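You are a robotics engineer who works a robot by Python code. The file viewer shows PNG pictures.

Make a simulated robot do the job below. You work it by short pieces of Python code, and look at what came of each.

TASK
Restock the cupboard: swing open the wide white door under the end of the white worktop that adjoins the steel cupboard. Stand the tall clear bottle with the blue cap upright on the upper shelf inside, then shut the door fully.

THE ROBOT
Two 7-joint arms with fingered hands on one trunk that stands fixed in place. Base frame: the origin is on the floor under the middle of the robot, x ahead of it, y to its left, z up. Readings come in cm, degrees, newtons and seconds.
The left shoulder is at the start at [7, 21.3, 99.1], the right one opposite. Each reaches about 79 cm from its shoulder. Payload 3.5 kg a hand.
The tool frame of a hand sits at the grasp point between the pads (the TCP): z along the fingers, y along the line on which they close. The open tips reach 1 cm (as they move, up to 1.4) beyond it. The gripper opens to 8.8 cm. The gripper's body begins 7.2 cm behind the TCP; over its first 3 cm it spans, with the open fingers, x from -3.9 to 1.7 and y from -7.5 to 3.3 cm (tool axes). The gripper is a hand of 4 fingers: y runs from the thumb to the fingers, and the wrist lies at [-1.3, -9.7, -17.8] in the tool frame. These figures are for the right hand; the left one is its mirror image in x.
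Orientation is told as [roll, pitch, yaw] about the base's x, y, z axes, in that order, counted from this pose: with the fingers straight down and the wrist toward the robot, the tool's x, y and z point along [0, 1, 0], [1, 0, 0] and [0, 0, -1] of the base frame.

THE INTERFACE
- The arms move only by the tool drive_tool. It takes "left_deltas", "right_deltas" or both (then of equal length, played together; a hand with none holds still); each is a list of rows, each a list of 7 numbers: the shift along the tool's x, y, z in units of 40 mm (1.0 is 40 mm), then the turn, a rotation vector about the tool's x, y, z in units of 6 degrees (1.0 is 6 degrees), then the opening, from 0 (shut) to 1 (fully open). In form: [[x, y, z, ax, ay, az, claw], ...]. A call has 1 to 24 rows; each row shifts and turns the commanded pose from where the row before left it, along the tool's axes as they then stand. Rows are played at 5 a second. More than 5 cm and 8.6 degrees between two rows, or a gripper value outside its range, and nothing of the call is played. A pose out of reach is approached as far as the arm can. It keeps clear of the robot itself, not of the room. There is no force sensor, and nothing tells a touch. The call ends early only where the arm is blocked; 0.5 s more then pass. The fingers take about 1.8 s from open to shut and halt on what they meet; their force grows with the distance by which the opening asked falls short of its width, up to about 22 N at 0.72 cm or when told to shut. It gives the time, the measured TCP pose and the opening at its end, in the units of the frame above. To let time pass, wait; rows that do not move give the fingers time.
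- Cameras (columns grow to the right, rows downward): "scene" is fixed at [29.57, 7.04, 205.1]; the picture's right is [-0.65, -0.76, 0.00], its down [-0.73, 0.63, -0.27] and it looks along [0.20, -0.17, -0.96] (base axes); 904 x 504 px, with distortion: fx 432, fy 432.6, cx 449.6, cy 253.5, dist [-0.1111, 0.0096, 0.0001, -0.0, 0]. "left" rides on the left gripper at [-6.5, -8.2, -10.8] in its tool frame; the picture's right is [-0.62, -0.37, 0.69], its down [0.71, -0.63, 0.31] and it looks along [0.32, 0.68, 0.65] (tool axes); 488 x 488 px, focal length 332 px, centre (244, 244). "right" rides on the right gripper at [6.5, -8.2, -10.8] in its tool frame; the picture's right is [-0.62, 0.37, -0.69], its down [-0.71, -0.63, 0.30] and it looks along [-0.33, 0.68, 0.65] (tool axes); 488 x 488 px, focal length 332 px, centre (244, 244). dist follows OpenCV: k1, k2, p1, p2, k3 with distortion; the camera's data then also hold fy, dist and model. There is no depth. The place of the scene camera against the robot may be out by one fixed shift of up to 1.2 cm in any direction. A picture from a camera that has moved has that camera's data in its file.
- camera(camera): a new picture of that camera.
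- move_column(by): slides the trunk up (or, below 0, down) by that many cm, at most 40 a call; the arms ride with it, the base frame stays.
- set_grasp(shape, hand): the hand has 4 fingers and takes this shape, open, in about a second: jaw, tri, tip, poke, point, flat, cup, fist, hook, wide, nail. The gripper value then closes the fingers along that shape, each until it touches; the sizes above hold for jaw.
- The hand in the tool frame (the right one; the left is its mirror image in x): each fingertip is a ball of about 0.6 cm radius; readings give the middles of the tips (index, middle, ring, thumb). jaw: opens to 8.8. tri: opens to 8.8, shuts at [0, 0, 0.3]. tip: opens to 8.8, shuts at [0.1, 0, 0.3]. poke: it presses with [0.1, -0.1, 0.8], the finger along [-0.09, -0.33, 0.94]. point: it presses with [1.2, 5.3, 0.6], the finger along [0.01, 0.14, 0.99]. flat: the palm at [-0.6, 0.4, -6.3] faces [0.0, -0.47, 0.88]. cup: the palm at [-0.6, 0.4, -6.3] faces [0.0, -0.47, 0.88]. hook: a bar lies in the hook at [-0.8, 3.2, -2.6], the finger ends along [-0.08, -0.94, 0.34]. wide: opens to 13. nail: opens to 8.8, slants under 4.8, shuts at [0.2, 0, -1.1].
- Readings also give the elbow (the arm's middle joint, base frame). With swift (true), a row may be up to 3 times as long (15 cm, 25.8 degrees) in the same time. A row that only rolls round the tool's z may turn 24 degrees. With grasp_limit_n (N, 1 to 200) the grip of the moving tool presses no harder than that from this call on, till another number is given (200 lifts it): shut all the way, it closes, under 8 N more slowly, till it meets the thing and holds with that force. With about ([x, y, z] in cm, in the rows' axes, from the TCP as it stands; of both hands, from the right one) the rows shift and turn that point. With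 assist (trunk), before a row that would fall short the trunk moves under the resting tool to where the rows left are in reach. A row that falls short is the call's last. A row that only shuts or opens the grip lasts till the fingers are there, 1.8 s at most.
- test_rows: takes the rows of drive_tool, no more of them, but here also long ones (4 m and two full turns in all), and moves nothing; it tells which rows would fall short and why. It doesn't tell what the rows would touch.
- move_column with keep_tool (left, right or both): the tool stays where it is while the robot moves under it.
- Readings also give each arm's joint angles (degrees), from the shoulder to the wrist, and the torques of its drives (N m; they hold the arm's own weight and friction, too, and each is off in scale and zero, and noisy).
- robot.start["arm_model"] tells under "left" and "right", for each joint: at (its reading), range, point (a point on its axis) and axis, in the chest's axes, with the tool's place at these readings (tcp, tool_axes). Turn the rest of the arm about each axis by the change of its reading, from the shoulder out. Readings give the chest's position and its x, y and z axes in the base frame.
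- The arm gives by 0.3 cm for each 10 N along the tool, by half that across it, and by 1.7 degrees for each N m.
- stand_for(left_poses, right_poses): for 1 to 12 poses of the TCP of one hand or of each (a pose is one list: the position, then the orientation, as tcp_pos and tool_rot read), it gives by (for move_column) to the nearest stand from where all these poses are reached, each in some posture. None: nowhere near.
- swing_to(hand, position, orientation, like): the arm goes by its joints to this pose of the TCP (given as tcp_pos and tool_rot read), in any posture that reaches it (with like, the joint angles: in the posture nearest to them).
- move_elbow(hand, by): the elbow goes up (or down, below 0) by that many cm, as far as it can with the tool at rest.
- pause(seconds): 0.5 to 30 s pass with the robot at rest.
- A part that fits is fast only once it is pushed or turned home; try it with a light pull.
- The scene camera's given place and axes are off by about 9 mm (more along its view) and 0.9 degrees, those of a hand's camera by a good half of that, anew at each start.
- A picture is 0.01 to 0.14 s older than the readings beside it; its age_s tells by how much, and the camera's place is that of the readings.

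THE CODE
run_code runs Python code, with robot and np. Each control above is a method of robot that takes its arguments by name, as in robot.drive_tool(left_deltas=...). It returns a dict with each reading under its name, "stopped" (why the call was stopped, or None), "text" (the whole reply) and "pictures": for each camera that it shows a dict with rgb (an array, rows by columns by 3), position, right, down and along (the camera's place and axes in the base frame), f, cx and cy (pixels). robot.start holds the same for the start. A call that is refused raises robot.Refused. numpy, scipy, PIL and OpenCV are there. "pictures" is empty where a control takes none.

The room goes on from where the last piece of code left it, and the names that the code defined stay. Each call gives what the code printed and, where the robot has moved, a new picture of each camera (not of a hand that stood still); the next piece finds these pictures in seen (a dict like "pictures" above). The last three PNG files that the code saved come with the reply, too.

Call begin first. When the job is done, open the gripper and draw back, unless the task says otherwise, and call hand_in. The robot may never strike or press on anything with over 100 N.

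Request:
begin()

```text
The code runs in /workdir/runs/start0.
clock: 0.0
left_tcp_pos: [53.73, 1.73, 118.19]
left_tool_rot: [0.1, 0.0, 0.0]
left_grip_width: 8.75
left_shape: jaw
left_fingertips: [[-0.53, 4.96, 0.19], [0.92, 5.02, 0.35], [2.32, 5.02, -0.11], [-0.05, -5.07, 0.07]]
left_joint angles: [156.5, -17.3, 25.4, 41.0, 49.8, -71.6, -21.0]
left_joint torques: [11.01, 8.85, -0.63, -4.36, -0.08, 0.48, 0.13]
left_elbow: [20.62, 11.3, 123.55]
right_tcp_pos: [41.43, -39.81, 115.36]
right_tool_rot: [0.1, 0.1, 0.0]
right_grip_width: 8.76
right_shape: jaw
right_fingertips: [[0.54, 4.89, 0.27], [-0.89, 5.0, 0.27], [-2.29, 5.02, -0.04], [-0.05, -5.05, 0.07]]
right_joint angles: [169.8, 0.4, -62.6, 76.1, -75.4, -47.8, 18.0]
right_joint torques: [4.82, -3.94, -1.77, -4.26, 0.46, 0.65, 0.12]
right_elbow: [13.6, -24.04, 128.09]
trunk travel left (down, up): [-55.4, 28.6]
chest position: [0.15, -0.08, 99.16]
chest axes: [[1.0, -0.0002, -0.0024], [0.0002, 1.0, 0.0013], [0.0024, -0.0013, 1.0]]
at 0 s; pictures: scene, right, left
```

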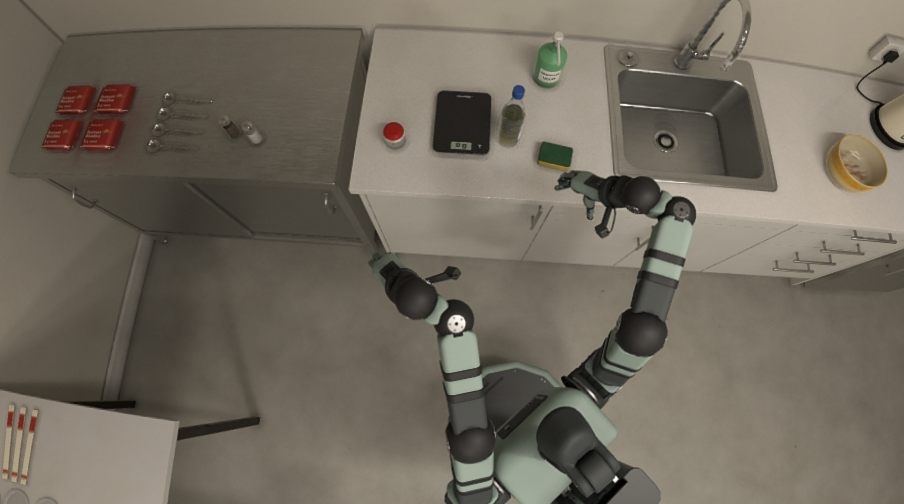

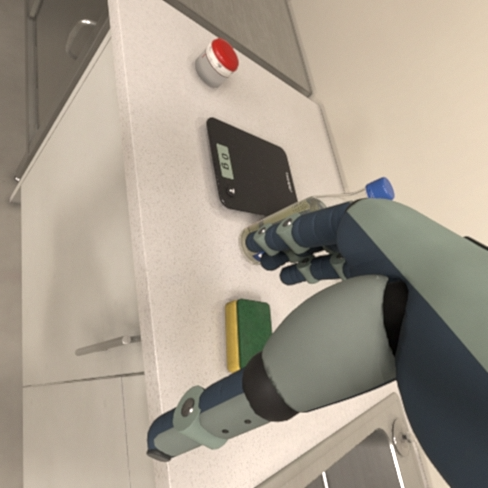

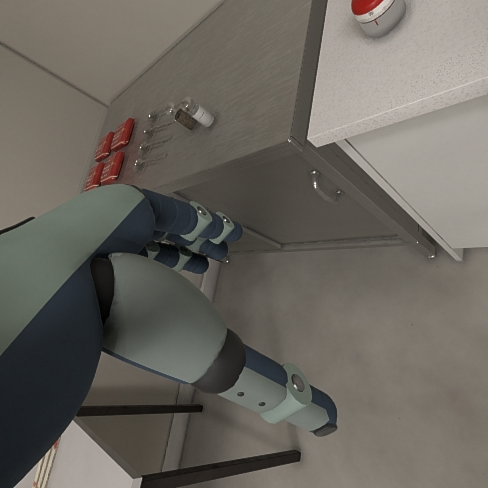

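```python
import numpy as np, cv2
from PIL import Image
S=robot.start
print(S.keys())
for k,p in S['pictures'].items():
    print(k,{a:(b if a!='rgb' else b.shape) for a,b in p.items()})
print(S['arm_model'])
print(S['text'])
im=S['pictures']['scene']['rgb']
Image.fromarray(im[0:300,320:720]).resize((1600,1200),Image.LANCZOS).save('a.png')
```

```text
dict_keys(['stopped', 'text', 'clock', 'left_tcp_pos', 'left_tool_rot', 'left_grip_width', 'left_shape', 'left_fingertips', 'left_joint angles', 'left_joint torques', 'left_elbow', 'right_tcp_pos', 'right_tool_rot', 'right_grip_width', 'right_shape', 'right_fingertips', 'right_joint angles', 'right_joint torques', 'right_elbow', 'trunk travel left (down, up)', 'chest position', 'chest axes', 'pictures', 'arm_model'])
scene {'position': array([ 29.57,   7.04, 205.1 ]), 'right': array([-0.6517, -0.7585,  0.    ]), 'down': array([-0.7306,  0.6278, -0.2686]), 'along': array([ 0.2037, -0.175 , -0.9633]), 'f': 432.0, 'cx': 449.6, 'cy': 253.5, 'fy': 432.6, 'dist': array([-1.111e-01,  9.600e-03,  1.000e-04, -0.000e+00,  0.000e+00]), 'model': 'radial', 'age_s': 0.087, 'rgb': (504, 904, 3)}
right {'position': array([ 33.14, -33.33, 126.13]), 'right': array([ 0.3696, -0.6216,  0.6907]), 'down': array([-0.6309, -0.7135, -0.3045]), 'along': array([ 0.6821, -0.3232, -0.6559]), 'f': 331.7, 'cx': 244.0, 'cy': 244.0, 'age_s': 0.065, 'rgb': (488, 488, 3)}
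left {'position': array([ 45.41,  -4.72, 128.99]), 'right': array([-0.3704, -0.6183, -0.6932]), 'down': array([-0.6304,  0.7155, -0.3013]), 'along': array([ 0.6822,  0.3254, -0.6547]), 'f': 331.7, 'cx': 244.0, 'cy': 244.0, 'age_s': 0.085, 'rgb': (488, 488, 3)}
{'left': {'at': [156.46, -17.34, 25.43, 41.01, 49.83, -71.56, -21.02], 'range': [[-66.0, 170.0], [-23.0, 147.0], [-147.0, 147.0], [2.0, 144.0], [-84.0, 84.0], [-115.0, 115.0], [-172.0, 172.0]], 'point': [[6.76, 14.67, 0.01], [6.76, 21.42, 0.0], [10.12, 18.79, 7.76], [20.2, 11.47, 24.49], [36.87, 0.87, 34.94], [43.36, 3.34, 36.98], [46.68, 3.33, 32.6]], 'axis': [[0.0, -1.0, 0.0013], [-0.9178, 0.0005, 0.3971], [-0.3791, 0.2968, -0.8765], [0.5009, 0.8622, 0.0753], [-0.3384, 0.115, 0.9339], [0.2856, -0.9331, 0.2184], [-0.6047, 0.0013, 0.7964]], 'slides': [False, False, False, False, False, False, False], 'tcp': [53.11, 2.05, 19.24], 'tool_axes': [[0.0001, 1.0, -0.0016], [1.0, -0.0001, 0.0036], [0.0036, -0.0016, -1.0]]}, 'right': {'at': [169.82, 0.39, -62.55, 76.07, -75.38, -47.83, 17.95], 'range': [[-66.0, 170.0], [-23.0, 147.0], [-147.0, 147.0], [2.0, 144.0], [-84.0, 84.0], [-115.0, 115.0], [-172.0, 172.0]], 'point': [[6.76, -14.41, 0.05], [6.76, -21.16, 0.06], [8.31, -21.21, 8.78], [13.22, -23.89, 28.87], [24.06, -42.4, 35.12], [31.06, -40.75, 34.33], [34.38, -40.76, 29.95]], 'axis': [[0.0, -1.0, 0.0013], [0.9847, -0.0002, -0.1744], [0.1744, -0.0055, 0.9847], [0.8744, 0.4607, -0.1523], [-0.0602, -0.2084, -0.9762], [0.2452, -0.9511, 0.1879], [0.6049, -0.0014, -0.7963]], 'slides': [False, False, False, False, False, False, False], 'tcp': [40.82, -39.52, 16.59], 'tool_axes': [[0.0002, 1.0, -0.0016], [1.0, -0.0002, 0.0039], [0.0039, -0.0016, -1.0]]}}
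clock: 0.0
left_tcp_pos: [53.73, 1.73, 118.19]
left_tool_rot: [0.1, 0.0, 0.0]
left_grip_width: 8.75
left_shape: jaw
left_fingertips: [[-0.53, 4.96, 0.19], [0.92, 5.02, 0.35], [2.32, 5.02, -0.11], [-0.05, -5.07, 0.07]]
left_joint angles: [156.5, -17.3, 25.4, 41.0, 49.8, -71.6, -21.0]
left_joint torques: [11.01, 8.85, -0.63, -4.36, -0.08, 0.48, 0.13]
left_elbow: [20.62, 11.3, 123.55]
right_tcp_pos: [41.43, -39.81, 115.36]
right_tool_rot: [0.1, 0.1, 0.0]
right_grip_width: 8.76
right_shape: jaw
right_fingertips: [[0.54, 4.89, 0.27], [-0.89, 5.0, 0.27], [-2.29, 5.02, -0.04], [-0.05, -5.05, 0.07]]
right_joint angles: [169.8, 0.4, -62.6, 76.1, -75.4, -47.8, 18.0]
right_joint torques: [4.82, -3.94, -1.77, -4.26, 0.46, 0.65, 0.12]
right_elbow: [13.6, -24.04, 128.09]
trunk travel left (down, up): [-55.4, 28.6]
chest position: [0.15, -0.08, 99.16]
chest axes: [[1.0, -0.0002, -0.0024], [0.0002, 1.0, 0.0013], [0.0024, -0.0013, 1.0]]
at 0 s; pictures: a.png
```

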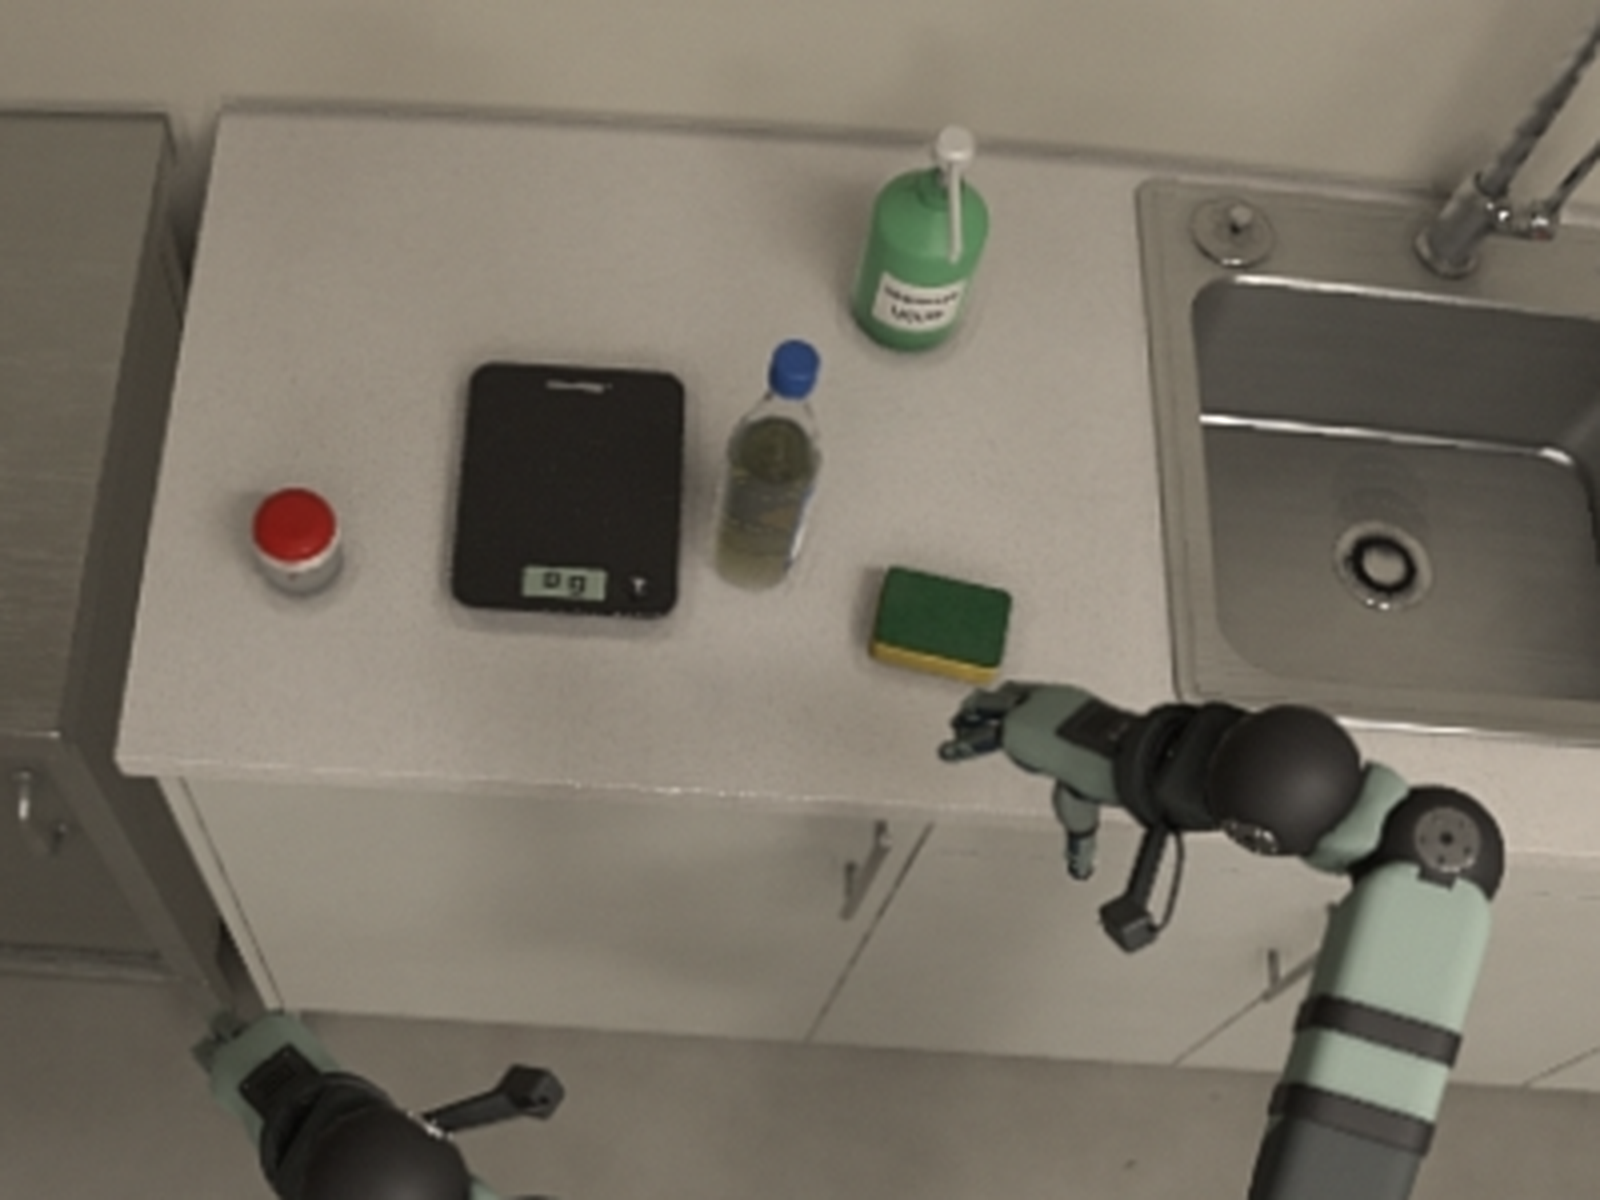

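```python
from scipy.spatial.transform import Rotation as Rot
def ray(p,u,v):
    if 'dist' in p and p.get('dist') is not None:
        K=np.array([[p['f'],0,p['cx']],[0,p.get('fy',p['f']),p['cy']],[0,0,1]])
        x,y=cv2.undistortPointsIter(np.array([[[u,v]]],float),K,np.array(p['dist']),None,None,(cv2.TERM_CRITERIA_COUNT,50,0))[0,0]
    else:
        x,y=(u-p['cx'])/p['f'],(v-p['cy'])/p['f']
    d=np.array(p['along'])+x*np.array(p['right'])+y*np.array(p['down'])
    return np.array(p['position'],float),d/np.linalg.norm(d)
def proj(p,P):
    d=np.array(P,float)-p['position']
    z=d@p['along'];x=d@p['right']/z;y=d@p['down']/z
    if 'dist' in p:
        k=p['dist'];r2=x*x+y*y;s=1+k[0]*r2+k[1]*r2*r2
        x,y=x*s,y*s
    return np.array([p['cx']+p['f']*x,p['cy']+p.get('fy',p['f'])*y])
def tri(*obs):
    A=np.zeros((3,3));b=np.zeros(3);rs=[]
    for p,u,v in obs:
        o,d=ray(p,u,v);M=np.eye(3)-np.outer(d,d);A+=M;b+=M@o;rs.append((o,d))
    X=np.linalg.solve(A,b)
    return X.round(2),[round(float(np.linalg.norm(np.cross(X-o,d))),2) for o,d in rs]
def onz(p,u,v,z):
    o,d=ray(p,u,v);return (o+d*(z-o[2])/d[2]).round(2)
def onplane(p,u,v,P0,n):
    o,d=ray(p,u,v);n=np.array(n,float);return (o+d*((np.array(P0)-o)@n)/(d@n)).round(2)
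def crop(p,box,s,name):
    x0,y0,x1,y1=box
    Image.fromarray(p['rgb'][y0:y1,x0:x1]).resize(((x1-x0)*s,(y1-y0)*s),Image.LANCZOS).save(name)
P0=S['pictures'];sc,R0,L0=P0['scene'],P0['right'],P0['left']
def s4(u,v): return (sc,320+u/4-0.375,v/4-0.375)
print('corner',tri(s4(118,760),(L0,308,138)))
print('timer',tri(s4(294,525),(R0,225,55)))
print('cap',tri(s4(796,360),(R0,385,188)))
print('handle bottom',tri(s4(846,915),(R0,77,352)))
crop(R0,(0,0,488,488),3,'a.png');crop(L0,(0,0,488,488),3,'b.png')
```

```text
corner (array([85.41, -4.82, 94.67]), [1.03, 1.03])
timer (array([ 91.95, -25.52,  95.42]), [1.08, 1.08])
cap (array([ 69.8 , -50.93, 113.92]), [0.5, 0.5])
handle bottom (array([ 48.38, -46.03,  65.45]), [0.94, 0.94])
at 0 s; pictures: a.png, b.png
```

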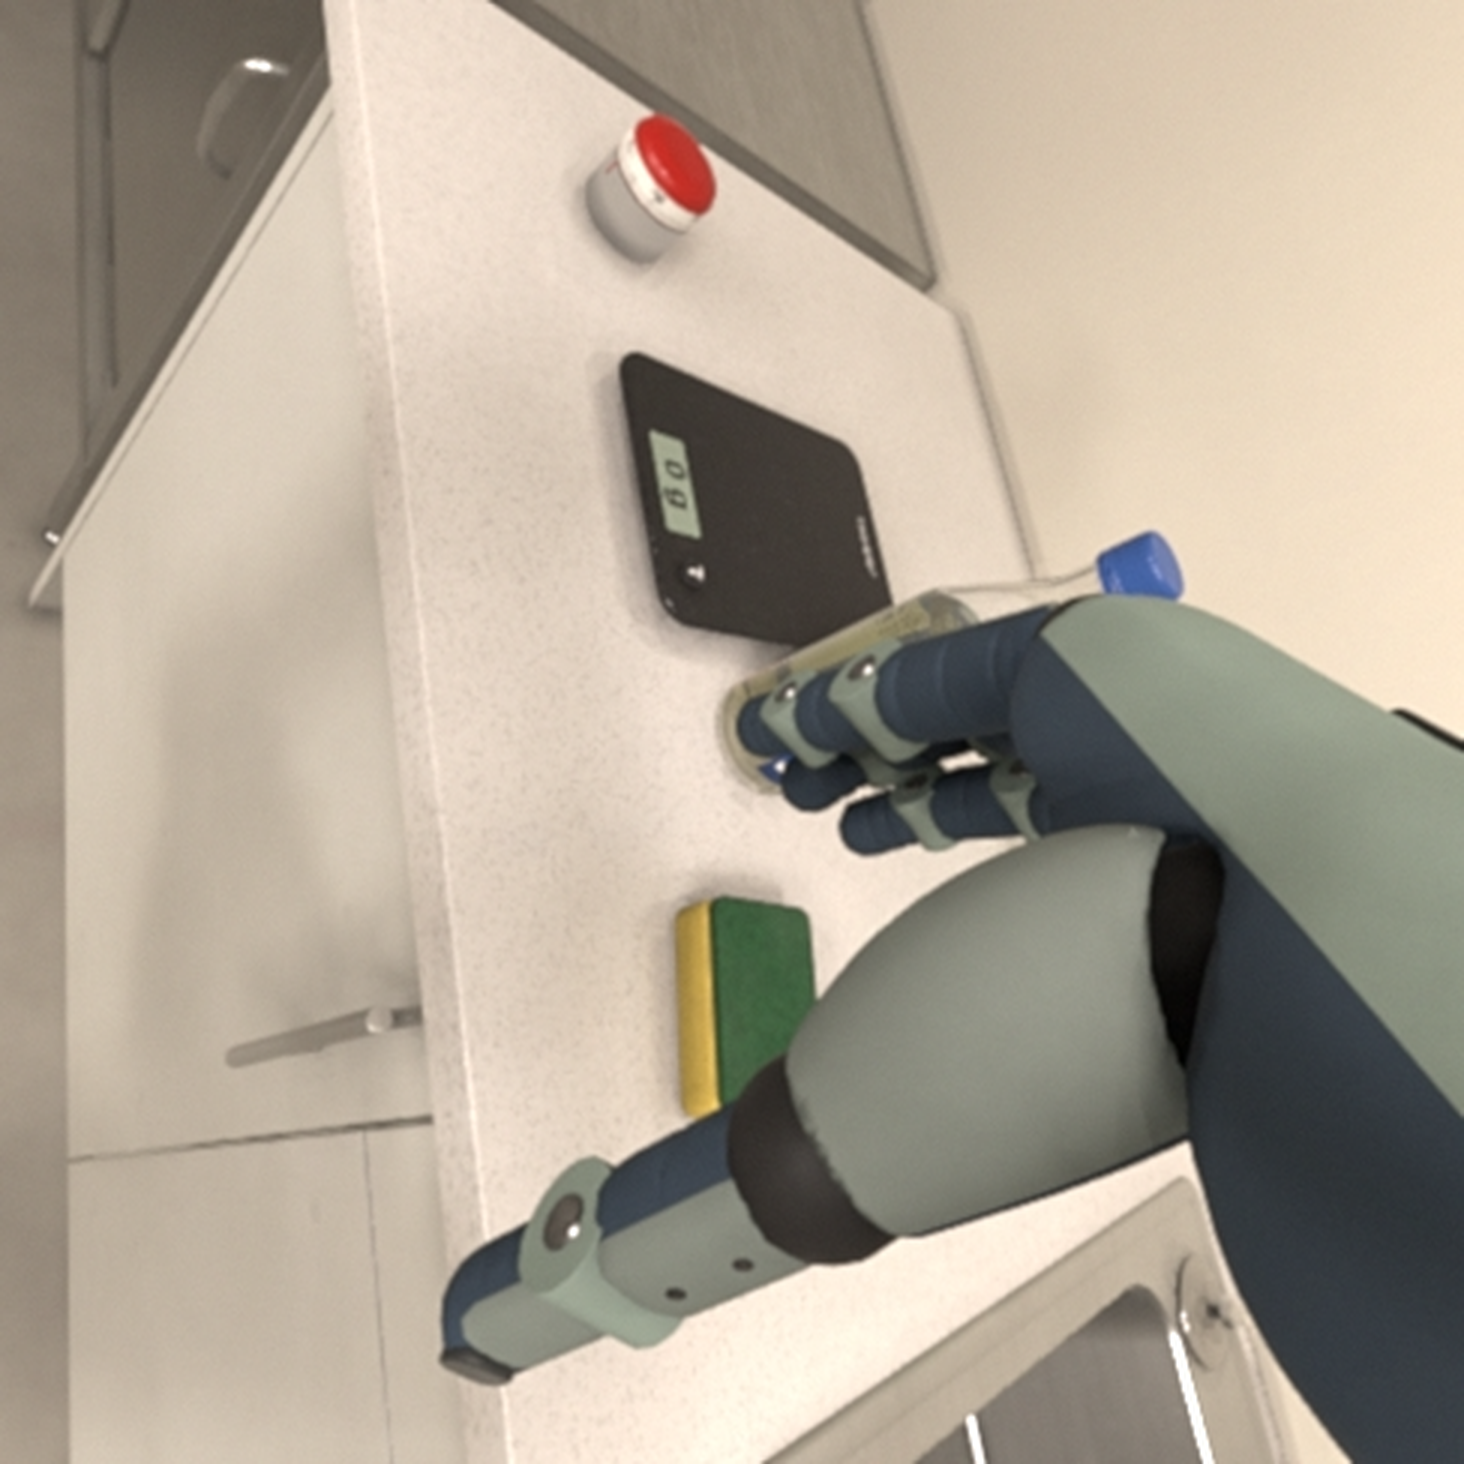

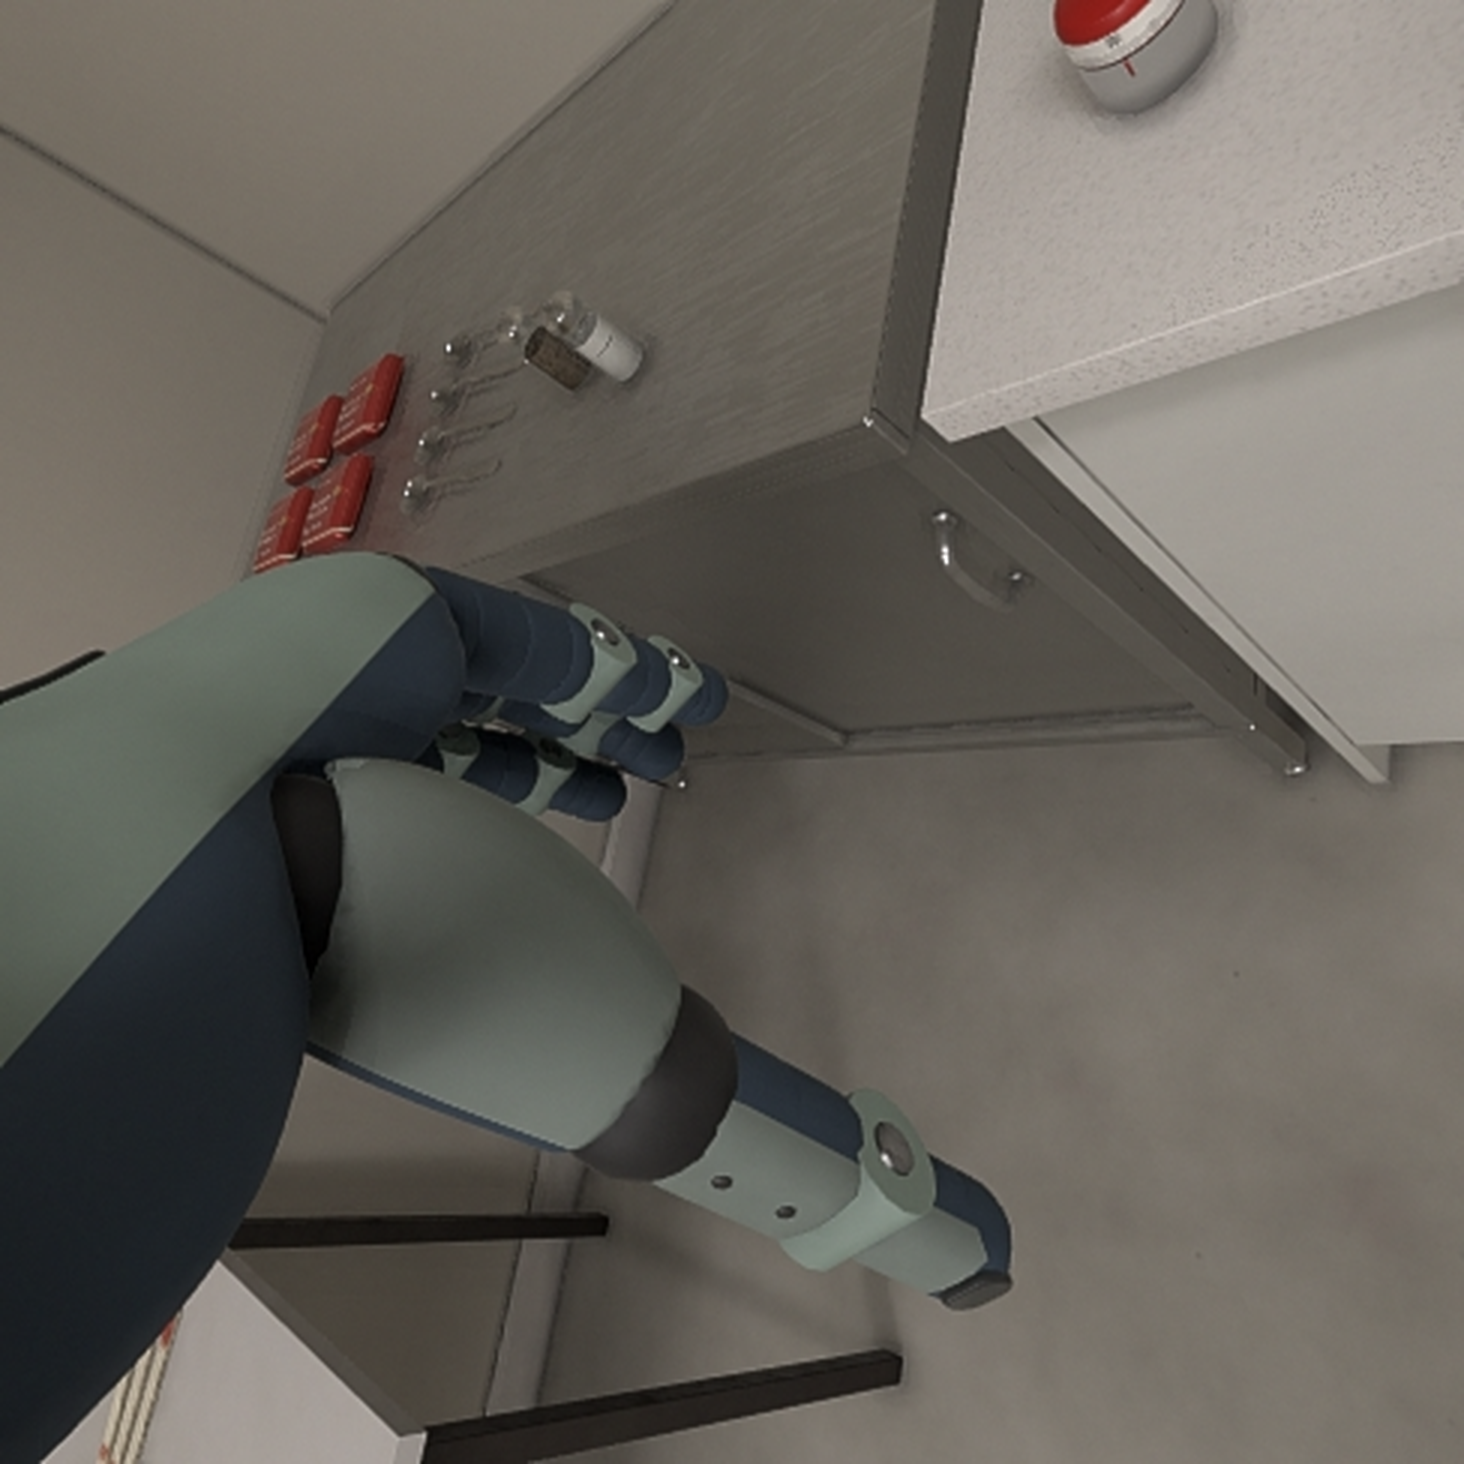

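```python
def r3(u,v,p=None): return (p or R0,u/3-0.33,v/3-0.33)
print('handle top',tri(s4(881,828),r3(378,1020)))
print('scale FL',tri(s4(458,598),r3(630,358)))
print('scale FR',tri(s4(672,612),r3(675,620)))
print('sponge BL',tri(s4(892,568),r3(805,908)))
print('sponge FL',tri(s4(873,640),r3(715,900)))
print('door bottom right',tri(s4(808,1040),r3(70,1161)))
print('door bottom left',tri(s4(290,1012),r3(65,560),r3(1360,745,L0)))
print('door bottom left',tri(r3(65,560),r3(1360,745,L0)))
print('side panel foot',tri(r3(32,605),r3(1380,782,L0)))
print('timer',tri(r3(675,165),r3(1100,0,L0)))
for z in (88,90,92):
    print(z,[onz(*s4(u,v),z) for u,v in[(118,760),(600,787),(1000,808),(1590,850)]])
    print(z,[onz(*r3(u,v),z) for u,v in[(352,0),(400,500),(510,1400)]])
    print(z,[onz(*r3(u,v,L0),z) for u,v in[(924,413),(1460,238)]])
```

```text
handle top (array([ 49.05, -46.38,  82.48]), [0.54, 0.54])
scale FL (array([ 81.02, -31.83,  92.15]), [1.12, 1.12])
scale FR (array([ 69.52, -42.7 ,  92.69]), [1.01, 1.01])
sponge BL (array([ 60.41, -55.26,  95.98]), [0.54, 0.54])
sponge FL (array([ 57.4 , -50.88,  95.27]), [0.84, 0.84])
door bottom right (array([ 48.01, -53.84,   5.46]), [1.09, 1.09])
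door bottom left (array([89.81, -9.62, 14.06]), [2.77, 0.91, 1.98])
door bottom left (array([ 91.52, -10.36,  12.91]), [0.65, 0.65])
side panel foot (array([93.11, -9.31, -3.53]), [0.84, 0.84])
timer (array([ 95.6 , -26.06,  94.46]), [0.27, 0.27])
88 [array([88.59, -4.45, 88.  ]), array([ 63.66, -29.98,  88.  ]), array([ 43.32, -51.34,  88.  ]), array([ 11.3 , -84.31,  88.  ])]
88 [array([88.21, -9.21, 88.  ]), array([ 66.15, -30.91,  88.  ]), array([ 39.77, -58.21,  88.  ])]
88 [array([93.69, -6.11, 88.  ]), array([ 74.8 , -24.27,  88.  ])]
90 [array([87.59, -4.25, 90.  ]), array([ 63.08, -29.35,  90.  ]), array([ 43.08, -50.34,  90.  ]), array([ 11.61, -82.75,  90.  ])]
90 [array([ 85.32, -10.47,  90.  ]), array([ 64.42, -31.03,  90.  ]), array([ 39.42, -56.91,  90.  ])]
90 [array([91.34, -6.04, 90.  ]), array([ 73.37, -23.31,  90.  ])]
92 [array([86.58, -4.05, 92.  ]), array([ 62.5 , -28.72,  92.  ]), array([ 42.85, -49.34,  92.  ]), array([ 11.92, -81.19,  92.  ])]
92 [array([ 82.43, -11.74,  92.  ]), array([ 62.68, -31.16,  92.  ]), array([ 39.07, -55.6 ,  92.  ])]
92 [array([88.98, -5.97, 92.  ]), array([ 71.94, -22.36,  92.  ])]
at 0 s; pictures: none, as the robot has not moved
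```

```python
crop(sc,(420,300,700,504),5,'a.png')
for z in (0,15,30,45):
    print(z,[onz(sc,u,v,z) for u,v in[(482,367),(515,363),(545,371),(562,385)]])
print(proj(sc,[0,0,0]),proj(sc,[0,0,30]),proj(sc,[0,0,99]))
for h in('left','right'): print(proj(sc,S[h+'_tcp_pos']),proj(sc,S[h+'_elbow']))
import inspect
print([m for m in dir(robot) if not m.startswith('_')])
```

```text
0 [array([21.86, -6.1 ,  0.  ]), array([ 13.14, -18.9 ,   0.  ]), array([  1.21, -26.96,   0.  ]), array([ -8.68, -28.56,   0.  ])]
15 [array([22.43, -5.14, 15.  ]), array([ 14.34, -17.  ,  15.  ]), array([  3.28, -24.47,  15.  ]), array([ -5.88, -25.96,  15.  ])]
30 [array([22.99, -4.18, 30.  ]), array([ 15.54, -15.1 ,  30.  ]), array([  5.36, -21.99,  30.  ]), array([ -3.09, -23.35,  30.  ])]
45 [array([23.55, -3.22, 45.  ]), array([ 16.74, -13.2 ,  45.  ]), array([  7.43, -19.5 ,  45.  ]), array([ -0.29, -20.75,  45.  ])]
[503.80141787 412.89440998] [513.2245783  419.74496731] [555.38329041 450.12928404]
[393.19858175 264.87126356] [464.1163183  427.37657247]
[571.96056836 191.92672441] [637.08727661 324.44327646]
['Refused', 'start']
at 0 s; pictures: a.png
```

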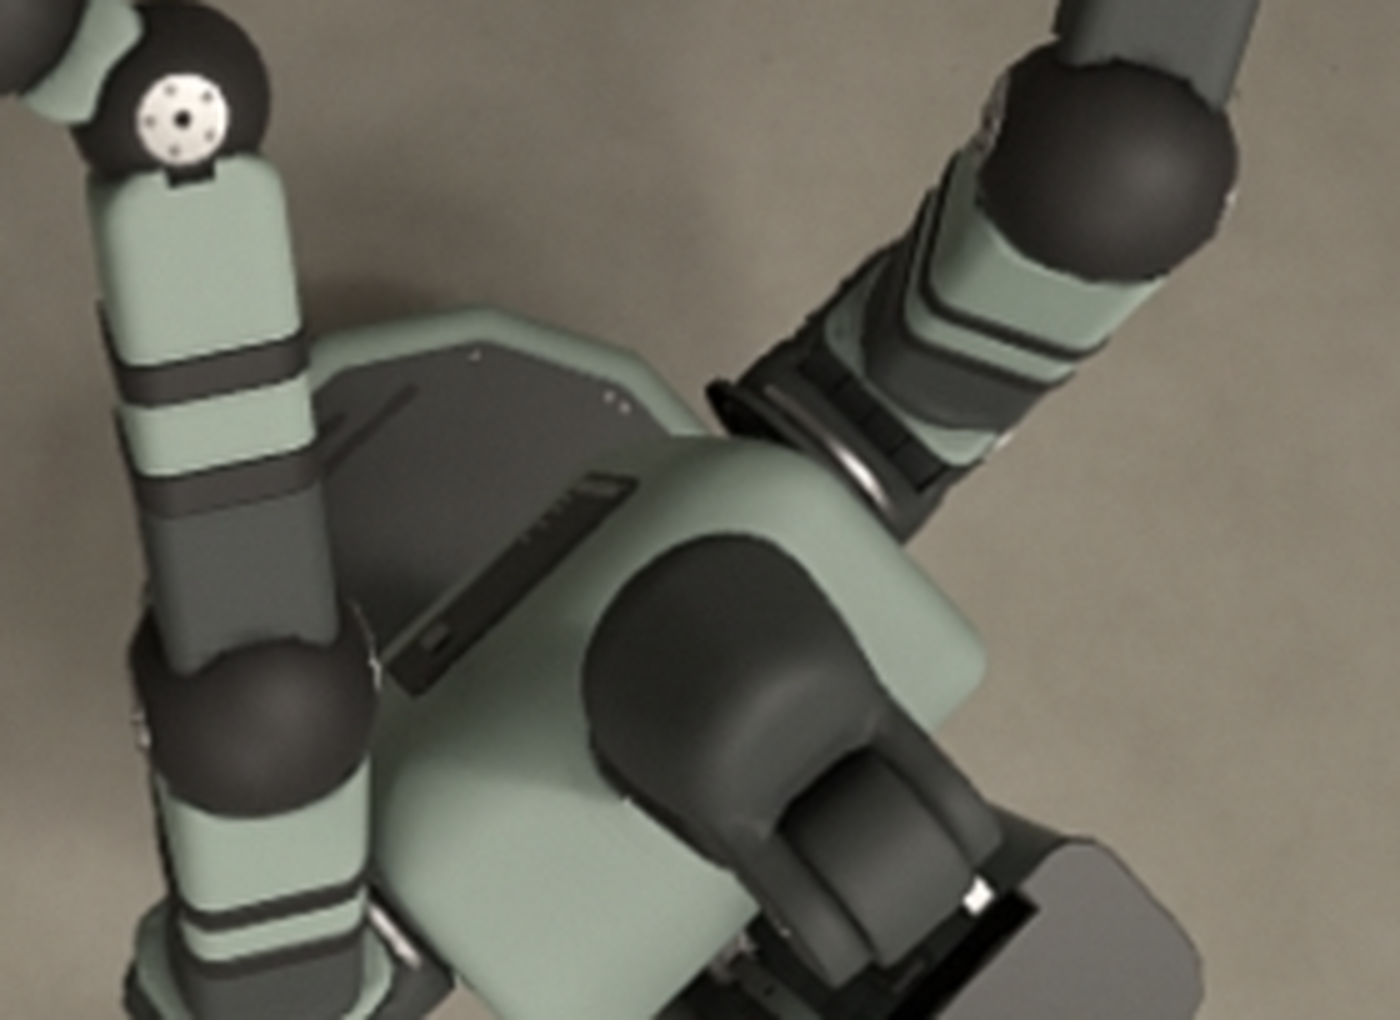

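```python
from scipy.optimize import least_squares
R00=np.array([[0,1,0],[1,0,0],[0,0,-1]],float).T
def rpy2R(rpy): return Rot.from_euler('xyz',rpy,degrees=True).as_matrix()@R00
def R2rpy(R): return Rot.from_matrix(R@R00.T).as_euler('xyz',degrees=True)
AM=S['arm_model']
st=dict(S)
def upd(r):
    for k,v in r.items():
        if k not in('pictures','text'): st[k]=v
    return r
def pose(h): return np.array(st[h+'_tcp_pos'],float),rpy2R(st[h+'_tool_rot'])
def fk(h,q,cz=None):
    m=AM[h];R=np.eye(3);t=np.zeros(3);pts=[]
    for i in range(7):
        a=np.array(m['axis'][i]);a=a/np.linalg.norm(a);p=np.array(m['point'][i])
        pts.append(R@p+t)
        Ri=Rot.from_rotvec(a*np.radians(q[i]-m['at'][i])).as_matrix()
        t=t+R@(p-Ri@p);R=R@Ri
    tcp=R@np.array(m['tcp'])+t;Rt=R@np.array(m['tool_axes']).T
    C=np.array(st['chest axes']).T;c=np.array(st['chest position'],float)
    if cz is not None: c[2]=cz
    return C@tcp+c,C@Rt,np.array(pts)@C.T+c
def ik(h,P,R,q0,cz=None,w=0.01):
    lo,hi=np.array(AM[h]['range']).T
    q0=np.clip(q0,lo+2.1,hi-2.1)
    def f(q):
        p,Rt,_=fk(h,q,cz)
        return np.r_[p-P,Rot.from_matrix(Rt@R.T).as_rotvec()*30,w*(q-q0)]
    s=least_squares(f,q0,bounds=(lo+2,hi-2),max_nfev=60)
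    return s.x,np.linalg.norm(s.fun[:6])
def Rside(h,yaw,pitch=0,roll=0):
    # tool z horizontal at yaw (pitch>0: down), index side up
    z=np.array([1.,0,0]);x=np.array([0,0,1.])*(1 if h=='right' else -1);y=np.cross(z,x)
    return Rot.from_euler('ZYX',[yaw,pitch,roll],degrees=True).as_matrix()@np.c_[x,y,z]
def rows_path(p,R,way,step=3.0,ang=6.0):
    rows=[]
    for P,Q,g in way:
        P=np.array(P,float);rv=Rot.from_matrix(R.T@Q).as_rotvec()
        n=int(max(1,np.ceil(np.linalg.norm(P-p)/step-1e-6),np.ceil(np.degrees(np.linalg.norm(rv))/ang-1e-6)))
        d=(P-p)/n
        for i in range(n):
            rows.append([*map(float,R.T@d/4),*map(float,np.degrees(rv/n)/6),float(g)])
            R=R@Rot.from_rotvec(rv/n).as_matrix()
        p=P
    return rows
def show(h):
    p,R=pose(h)
    print(h,p,'rpy',st[h+'_tool_rot'],'z',R[:,2].round(2),'x',R[:,0].round(2),'w',st[h+'_grip_width'],'q',st[h+'_joint angles'],'elb',st[h+'_elbow'],'chest',st['chest position'][2],'tq',st[h+'_joint torques'])
for h in('left','right'):
    p,R,pts=fk(h,S[h+'_joint angles']);print(p,R2rpy(R));print(pts.round(1))
print(robot.test_rows(right_deltas=[[0,0,-1,0,0,0,1]])['text'])
np.set_printoptions(suppress=True,precision=2,linewidth=160)
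H=np.array([90.5,-11.0]);A0=225.5
def dirv(a): return np.array([np.cos(np.radians(a)),np.sin(np.radians(a))])
for cz in(99,85,75):
  for th in (0,20,40,60,80,90):
    hp=H+55*dirv(A0-th)+4*dirv(A0-th-90)
    out=[]
    for rel in (0,20,35):
        q,e=ik('right',np.r_[hp,74],Rside('right',-44.5-th+rel),np.array([20,20,0,80,0,0,0.]),cz)
        out.append(f"{e:.1f} {q.round(0)}")
    print(cz,th,hp.round(0),out)
```

```text
[ 53.29532367   1.96487574 118.32450047] [-0.06086966 -0.09236691  0.00356877]
[[  6.9  14.6  99.2]
 [  6.9  21.3  99.2]
 [ 10.3  18.7 106.9]
 [ 20.4  11.4 123.6]
 [ 37.1   0.8 134.1]
 [ 43.6   3.2 136.1]
 [ 46.9   3.2 131.7]]
[ 40.99440963 -39.64499639 115.57895909] [ 0.04877363 -0.07613697 -0.09342224]
[[  6.9 -14.5  99.2]
 [  6.9 -21.2  99.2]
 [  8.5 -21.3 107.9]
 [ 13.4 -24.  128. ]
 [ 24.3 -42.6 134.1]
 [ 31.3 -40.9 133.3]
 [ 34.6 -40.9 129. ]]
right hand would fall short: row 1 (row 1: joint 1, 5 at its end (1 is at the shoulder); short by 0.5 cm and 0.0 degrees; the last pose is in reach with the trunk moved by -5.0 cm; with assist the robot looks for a place from which the rows are in reach)
right fingertips at the last pose, as now bent (base frame): [[46.1, -39.2, 119.3], [46.2, -40.6, 119.2], [46.2, -42.0, 119.5], [36.2, -39.7, 119.4]]
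99 0 [ 49. -47.] ['2.1 [  80.  -21.  -34.   88.   58.  -12. -170.]', '0.1 [  78.  -21.  -35.   98.   61.   11. -162.]', '0.1 [  68.  -21.  -47.  102.   64.   26. -147.]']
99 20 [ 39. -31.] ['6.4 [  97.  -21.    6.  100.   82.  -31. -170.]', '6.6 [  98.  -21.    7.  110.   82.  -13. -165.]', '7.8 [  97.  -21.    5.  118.   82.    2. -160.]']
99 40 [ 35. -12.] ['16.2 [ 107.  -21.   32.  101.   82.  -59. -156.]', '17.5 [ 112.  -21.   36.  112.   82.  -43. -158.]', '18.3 [ 116.  -21.   38.  120.   82.  -31. -161.]']
99 60 [38.  7.] ['15.9 [  94.  -21.   30.   61.  -22. -113.  -44.]', '21.1 [ 100.  -21.   27.   71.  -41. -113.  -35.]', '29.6 [ 116.  -21.   52.  101.   82.  -53. -155.]']
99 80 [47. 23.] ['25.2 [  81.  -21.   53.   34.   -8. -113.  -30.]', '30.0 [  90.  -21.   44.   47.  -17. -113.  -36.]', '33.6 [  97.  -21.   39.   56.  -28. -113.  -38.]']
99 90 [54. 30.] ['30.9 [  78.  -21.   61.   25.   -6. -111.  -22.]', '35.5 [  85.  -21.   53.   35.  -11. -113.  -30.]', '39.0 [  92.  -21.   45.   44.  -19. -113.  -37.]']
85 0 [ 49. -47.] ['4.7 [ 105.  -21.  -24.  112.   64.    1. -170.]', '0.5 [ 107.  -21.  -29.  119.   61.   23. -170.]', '0.1 [  97.  -21.  -40.  123.   62.   43. -156.]']
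85 20 [ 39. -31.] ['6.8 [ 123.  -21.   16.  123.   82.  -34. -170.]', '5.4 [ 128.  -21.   19.  132.   82.  -18. -170.]', '5.8 [ 131.  -21.   20.  141.   82.   -5. -166.]']
85 40 [ 35. -12.] ['16.7 [ 130.  -21.   41.  117.   82.  -70. -159.]', '16.6 [ 140.  -21.   49.  128.   82.  -56. -164.]', '15.9 [ 148.  -21.   56.  135.   82.  -47. -170.]']
85 60 [38.  7.] ['16.0 [ 112.  -21.   41.   74.   -6. -113.  -55.]', '19.9 [ 120.  -21.   39.   84.  -28. -113.  -46.]', '23.7 [ 129.  -21.   41.   91.  -40. -113.  -43.]']
85 80 [47. 23.] ['23.4 [  88.  -21.   70.   38.   -1. -113.  -19.]', '29.0 [  99.  -21.   58.   52.   -5. -113.  -33.]', '32.7 [ 110.  -21.   49.   63.  -16. -113.  -42.]']
85 90 [54. 30.] ['28.5 [  84.  -21.   76.   27.   -2. -113.  -10.]', '34.0 [  90.  -21.   69.   38.   -3. -113.  -19.]', '38.0 [ 100.  -21.   58.   48.   -8. -113.  -33.]']
75 0 [ 49. -47.] ['8.0 [ 119.  -21.  -22.  123.   67.    7. -170.]', '4.2 [ 119.  -21.  -29.  129.   63.   30. -170.]', '2.0 [ 117.  -21.  -40.  131.   54.   51. -170.]']
75 20 [ 39. -31.] ['9.3 [ 140.  -21.   21.  135.   82.  -35. -170.]', '5.9 [ 144.  -21.   24.  142.   82.  -20. -170.]', '5.5 [ 143.  -21.   21.  142.   82.   -6. -170.]']
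75 40 [ 35. -12.] ['18.8 [ 148.  -21.   46.  126.   82.  -75. -166.]', '17.2 [ 158.  -21.   57.  136.   82.  -62. -170.]', '15.3 [ 164.  -21.   66.  142.   82.  -54. -170.]']
75 60 [38.  7.] ['18.4 [ 103.   -7.   72.   80.   -0. -113.  -24.]', '21.4 [ 135.  -21.   44.   90.  -20. -113.  -58.]', '23.9 [ 145.  -21.   45.   96.  -34. -113.  -57.]']
75 80 [47. 23.] ['23.1 [  89.  -20.   88.   39.    0. -113.   -2.]', '29.4 [  89.  -19.   87.   52.    0. -113.   -3.]', '33.7 [ 117.  -21.   57.   65.   -8. -113.  -45.]']
75 90 [54. 30.] ['27.9 [  88.  -21.   89.   28.   -0. -113.    0.]', '33.6 [  88.  -21.   89.   38.   -0. -113.    1.]', '38.2 [  87.  -21.   90.   45.   -0. -113.    2.]']
at 0 s; pictures: scene
```

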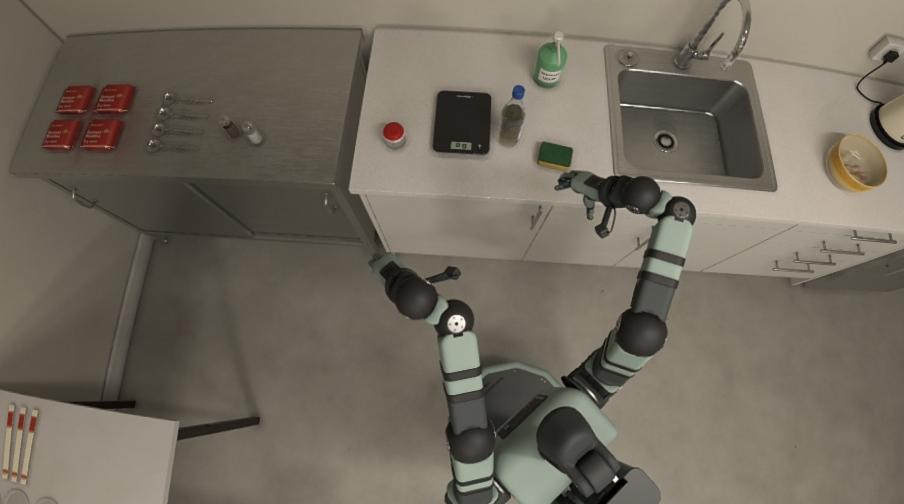

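```python
import time
def rod(a,t):
    K=np.array([[0,-a[2],a[1]],[a[2],0,-a[0]],[-a[1],a[0],0]]);return np.eye(3)+np.sin(t)*K+(1-np.cos(t))*K@K
MD={h:dict(ax=np.array([np.array(a)/np.linalg.norm(a) for a in AM[h]['axis']]),pt=np.array(AM[h]['point']),at=np.array(AM[h]['at']),tcp=np.array(AM[h]['tcp']),T=Rot.from_matrix(np.array(AM[h]['tool_axes']).T).as_matrix(),lo=np.array(AM[h]['range'])[:,0],hi=np.array(AM[h]['range'])[:,1]) for h in('left','right')}
def fkj(h,q,cz=None):
    m=MD[h];R=np.eye(3);t=np.array([0.3,-0.1,st['chest position'][2] if cz is None else cz]);pts=np.zeros((7,3));axs=np.zeros((7,3));dq=np.radians(np.array(q)-m['at'])
    for i in range(7):
        p=m['pt'][i];pts[i]=R@p+t;axs[i]=R@m['ax'][i];Ri=rod(m['ax'][i],dq[i]);t=t+R@(p-Ri@p);R=R@Ri
    return R@m['tcp']+t,R@m['T'],pts,axs
def ik(h,P,R,q0,cz=None,it=40,mg=3):
    m=MD[h];lo,hi=m['lo']+mg,m['hi']-mg;q=np.clip(np.array(q0,float),lo,hi)
    for k in range(it):
        p,Rt,pts,axs=fkj(h,q,cz)
        e=np.r_[P-p,cv2.Rodrigues(R@Rt.T)[0].ravel()*25]
        if np.linalg.norm(e)<0.03:break
        J=np.r_[np.cross(axs,p-pts).T,axs.T*25]
        for _ in range(2):
            d=np.degrees(J.T@np.linalg.solve(J@J.T+4*np.eye(6),e))
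            bad=((q>=hi-1e-6)&(d>0))|((q<=lo+1e-6)&(d<0))
            if not bad.any():break
            J[:,bad]=0
        s=np.abs(d).max()
        if s>30:d*=30/s
        q=np.clip(q+d,lo,hi)
    return q,float(np.linalg.norm(e))
rng=np.random.default_rng(0)
def margin(h,q): m=MD[h];return float(np.minimum(q-m['lo'],m['hi']-q).min())
def ikall(h,P,R,cz=None,n=12):
    m=MD[h];out=[]
    for i in range(n):
        q0=m['lo']+(m['hi']-m['lo'])*rng.uniform(.1,.9,7)
        q,e=ik(h,np.array(P,float),R,q0,cz)
        if e<0.2:out.append(q)
    out.sort(key=lambda q:-margin(h,q));return out
t=time.time()
for h,ths in(('right',(0,15,30,45)),('left',(15,30,45,60,75,90))):
 for cz in(105,90):
  for pit in(0,30):
   for th in ths:
    hp=H+55*dirv(A0-th)+4*dirv(A0-th-90);out=[]
    for rel in (0,30):
        s=ikall(h,np.r_[hp,74],Rside(h,-44.5-th+rel,pit),cz,8)
        out.append(f"{margin(h,s[0]):.0f} {s[0].round(0)}" if s else '-')
    print(h,cz,pit,th,out)
print(time.time()-t)
```

```text
right 105 0 0 ['-', '14 [ 81.  50.  34.  95.  10. 101.  74.]']
right 105 0 15 ['-', '-']
right 105 0 30 ['-', '-']
right 105 0 45 ['-', '-']
right 105 30 0 ['15 [ 96.  -8. -15.  88.  51.  -7. 156.]', '31 [ 56.  72.  87. 108.  13.  84.  24.]']
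right 105 30 15 ['3 [ 97.  -8.  15.  92.  81. -20. 164.]', '-']
right 105 30 30 ['-', '-']
right 105 30 45 ['-', '-']
right 90 0 0 ['-', '15 [123.  50.  -2. 119. -28. 100.  39.]']
right 90 0 15 ['-', '-']
right 90 0 30 ['-', '-']
right 90 0 45 ['-', '-']
right 90 30 0 ['10 [124.   8.   6. 102.  74.   1. 136.]', '19 [134.  25.   3. 121.  65.  42. 120.]']
right 90 30 15 ['6 [126. -10.  17. 112.  78. -29. 158.]', '4 [131. -12.  16. 138.  71.   2. 168.]']
right 90 30 30 ['-', '-']
right 90 30 45 ['-', '-']
left 105 0 15 ['-', '-']
left 105 0 30 ['15 [ -11.   -8.  128.   90.  -13.   -4. -103.]', '-']
left 105 0 45 ['16 [ 53.  25.  46. 104. -68.  11. -46.]', '33 [-10.  15. 114. 107. -44.  -3. -93.]']
left 105 0 60 ['36 [ 22.  55. 111. 101.  -7. -32. -48.]', '31 [ 16.  53.  94. 113. -46.  -5. -56.]']
left 105 0 75 ['42 [ 46.  52.  95.  64.  -7. -73. -34.]', '15 [  9.  60. 132.  91.  -9. -39. -41.]']
left 105 0 90 ['-', '-']
left 105 30 15 ['-', '-']
left 105 30 30 ['21 [ 29.  -2.  82.  98. -60.  52. -98.]', '3 [ 51. -20.  77.  84.  39. 108.  29.]']
left 105 30 45 ['19 [  3.  29. 127. 125.   2.  38. -87.]', '22 [ -12.    5.  114.  122.  -57.   30. -134.]']
left 105 30 60 ['26 [ 92.  50.  28. 118. -33.   2. -44.]', '13 [ 70.  48.  35. 131. -63.  36. -65.]']
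left 105 30 75 ['51 [ 93.  52.  28.  84. -33. -43. -32.]', '36 [ 99.  62.  20. 108. -36.  -6. -35.]']
left 105 30 90 ['-', '54 [ 68.  57.  76.  56.   0. -58. -45.]']
left 90 0 15 ['-', '-']
left 90 0 30 ['22 [ 25.  -1.  91. 111. -58.  33. -94.]', '-']
left 90 0 45 ['9 [ 57.  39.  67. 135. -49.  27. -57.]', '10 [   8.   12.   95.  134.  -71.   21. -117.]']
left 90 0 60 ['20 [106.  48.  13. 124. -59. -11. -21.]', '-']
left 90 0 75 ['54 [ 69.  69.  83.  90. -12. -61. -16.]', '30 [105.  76.  27. 114. -41. -22. -15.]']
left 90 0 90 ['-', '44 [ 62.  61.  93.  58. -25. -71.  -1.]']
left 90 30 15 ['-', '-']
left 90 30 30 ['21 [ 68.  -2.  79. 118. -32.  89. -54.]', '-']
left 90 30 45 ['-', '-']
left 90 30 60 ['8 [ 74.  74.  93. 136.  18.   3. -31.]', '-']
left 90 30 75 ['42 [127.  63.  23. 102. -11. -46. -30.]', '19 [ 40.  88. 128. 125.  17.  -8. -32.]']
left 90 30 90 ['13 [  88.   39.   59.   26.    1. -102.  -42.]', '61 [100.  67.  62.  74.  12. -54. -38.]']
4.227840185165405
at 0 s; pictures: none, as the robot has not moved
```

```python
def ikbest(h,P,R,cz,n=10):
    s=ikall(h,P,R,cz,n)
    return s[0] if s else None
for cz in(115,105):
  for pit in(0,15,30):
   for th in (0,15,30):
    hp=H+55*dirv(A0-th)+4*dirv(A0-th-90);out=[]
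    for rel in (20,35,50):
        s=ikall('right',np.r_[hp,74],Rside('right',-44.5-th+rel,pit),cz,20)
        out.append(f"{margin('right',s[0]):.0f} {s[0].round(0)}" if s else '-')
    print(cz,pit,th,out)
```

```text
115 0 0 ['22 [ 51.  32.  66.  53.  56.  93. 110.]', '24 [ 60.  35.  39.  66.  36.  91. 107.]', '27 [ 63.  27.  14.  65.  38.  88. 127.]']
115 0 15 ['-', '-', '-']
115 0 30 ['-', '-', '-']
115 15 0 ['24 [ 45.  44.  65.  69. -60.  88.  -5.]', '34 [ 59.  48.  39.  78. -48.  81.  17.]', '37 [ 72.  22.   2.  77.  47.  76. 134.]']
115 15 15 ['-', '-', '4 [ 67.  33.  24. 100. -29. 111.  45.]']
115 15 30 ['-', '-', '-']
115 30 0 ['31 [51. 52. 89. 81. 48. 84. 65.]', '43 [ 46.  60.  73.  88. -37.  72.  -5.]', '47 [ 73.  58.  29.  88. -37.  62.  13.]']
115 30 15 ['4 [ 78.  -9.  12.  86.  80.   4. 167.]', '4 [ 45.  49.  76. 104.  -7. 111.  29.]', '13 [ 63.  50.  47. 109.  -5. 102.  39.]']
115 30 30 ['-', '-', '-']
105 0 0 ['10 [ 73.  51.  44.  92.  -9. 105.  51.]', '17 [86. 46. 20. 96.  3. 98. 75.]', '19 [90. 32. -5. 96.  4. 96. 98.]']
105 0 15 ['-', '-', '-']
105 0 30 ['-', '-', '-']
105 15 0 ['16 [ 68.  61.  62. 100.  -5.  99.  33.]', '27 [ 94.  55.  26. 104.  16.  88.  67.]', '32 [100.  30. -15. 104. -15.  83.  75.]']
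105 15 15 ['-', '-', '-']
105 15 30 ['-', '-', '-']
105 30 0 ['21 [ 38.  66. 109. 105.  -2.  94.   6.]', '37 [ 43.  72.  89. 107. -47.  77. -29.]', '36 [ 33.  80.  98. 108. -35.  57. -23.]']
105 30 15 ['-', '-', '7 [ 69.  64.  58. 129.   3. 108.  30.]']
105 30 30 ['-', '-', '-']
at 0 s; pictures: none, as the robot has not moved
```

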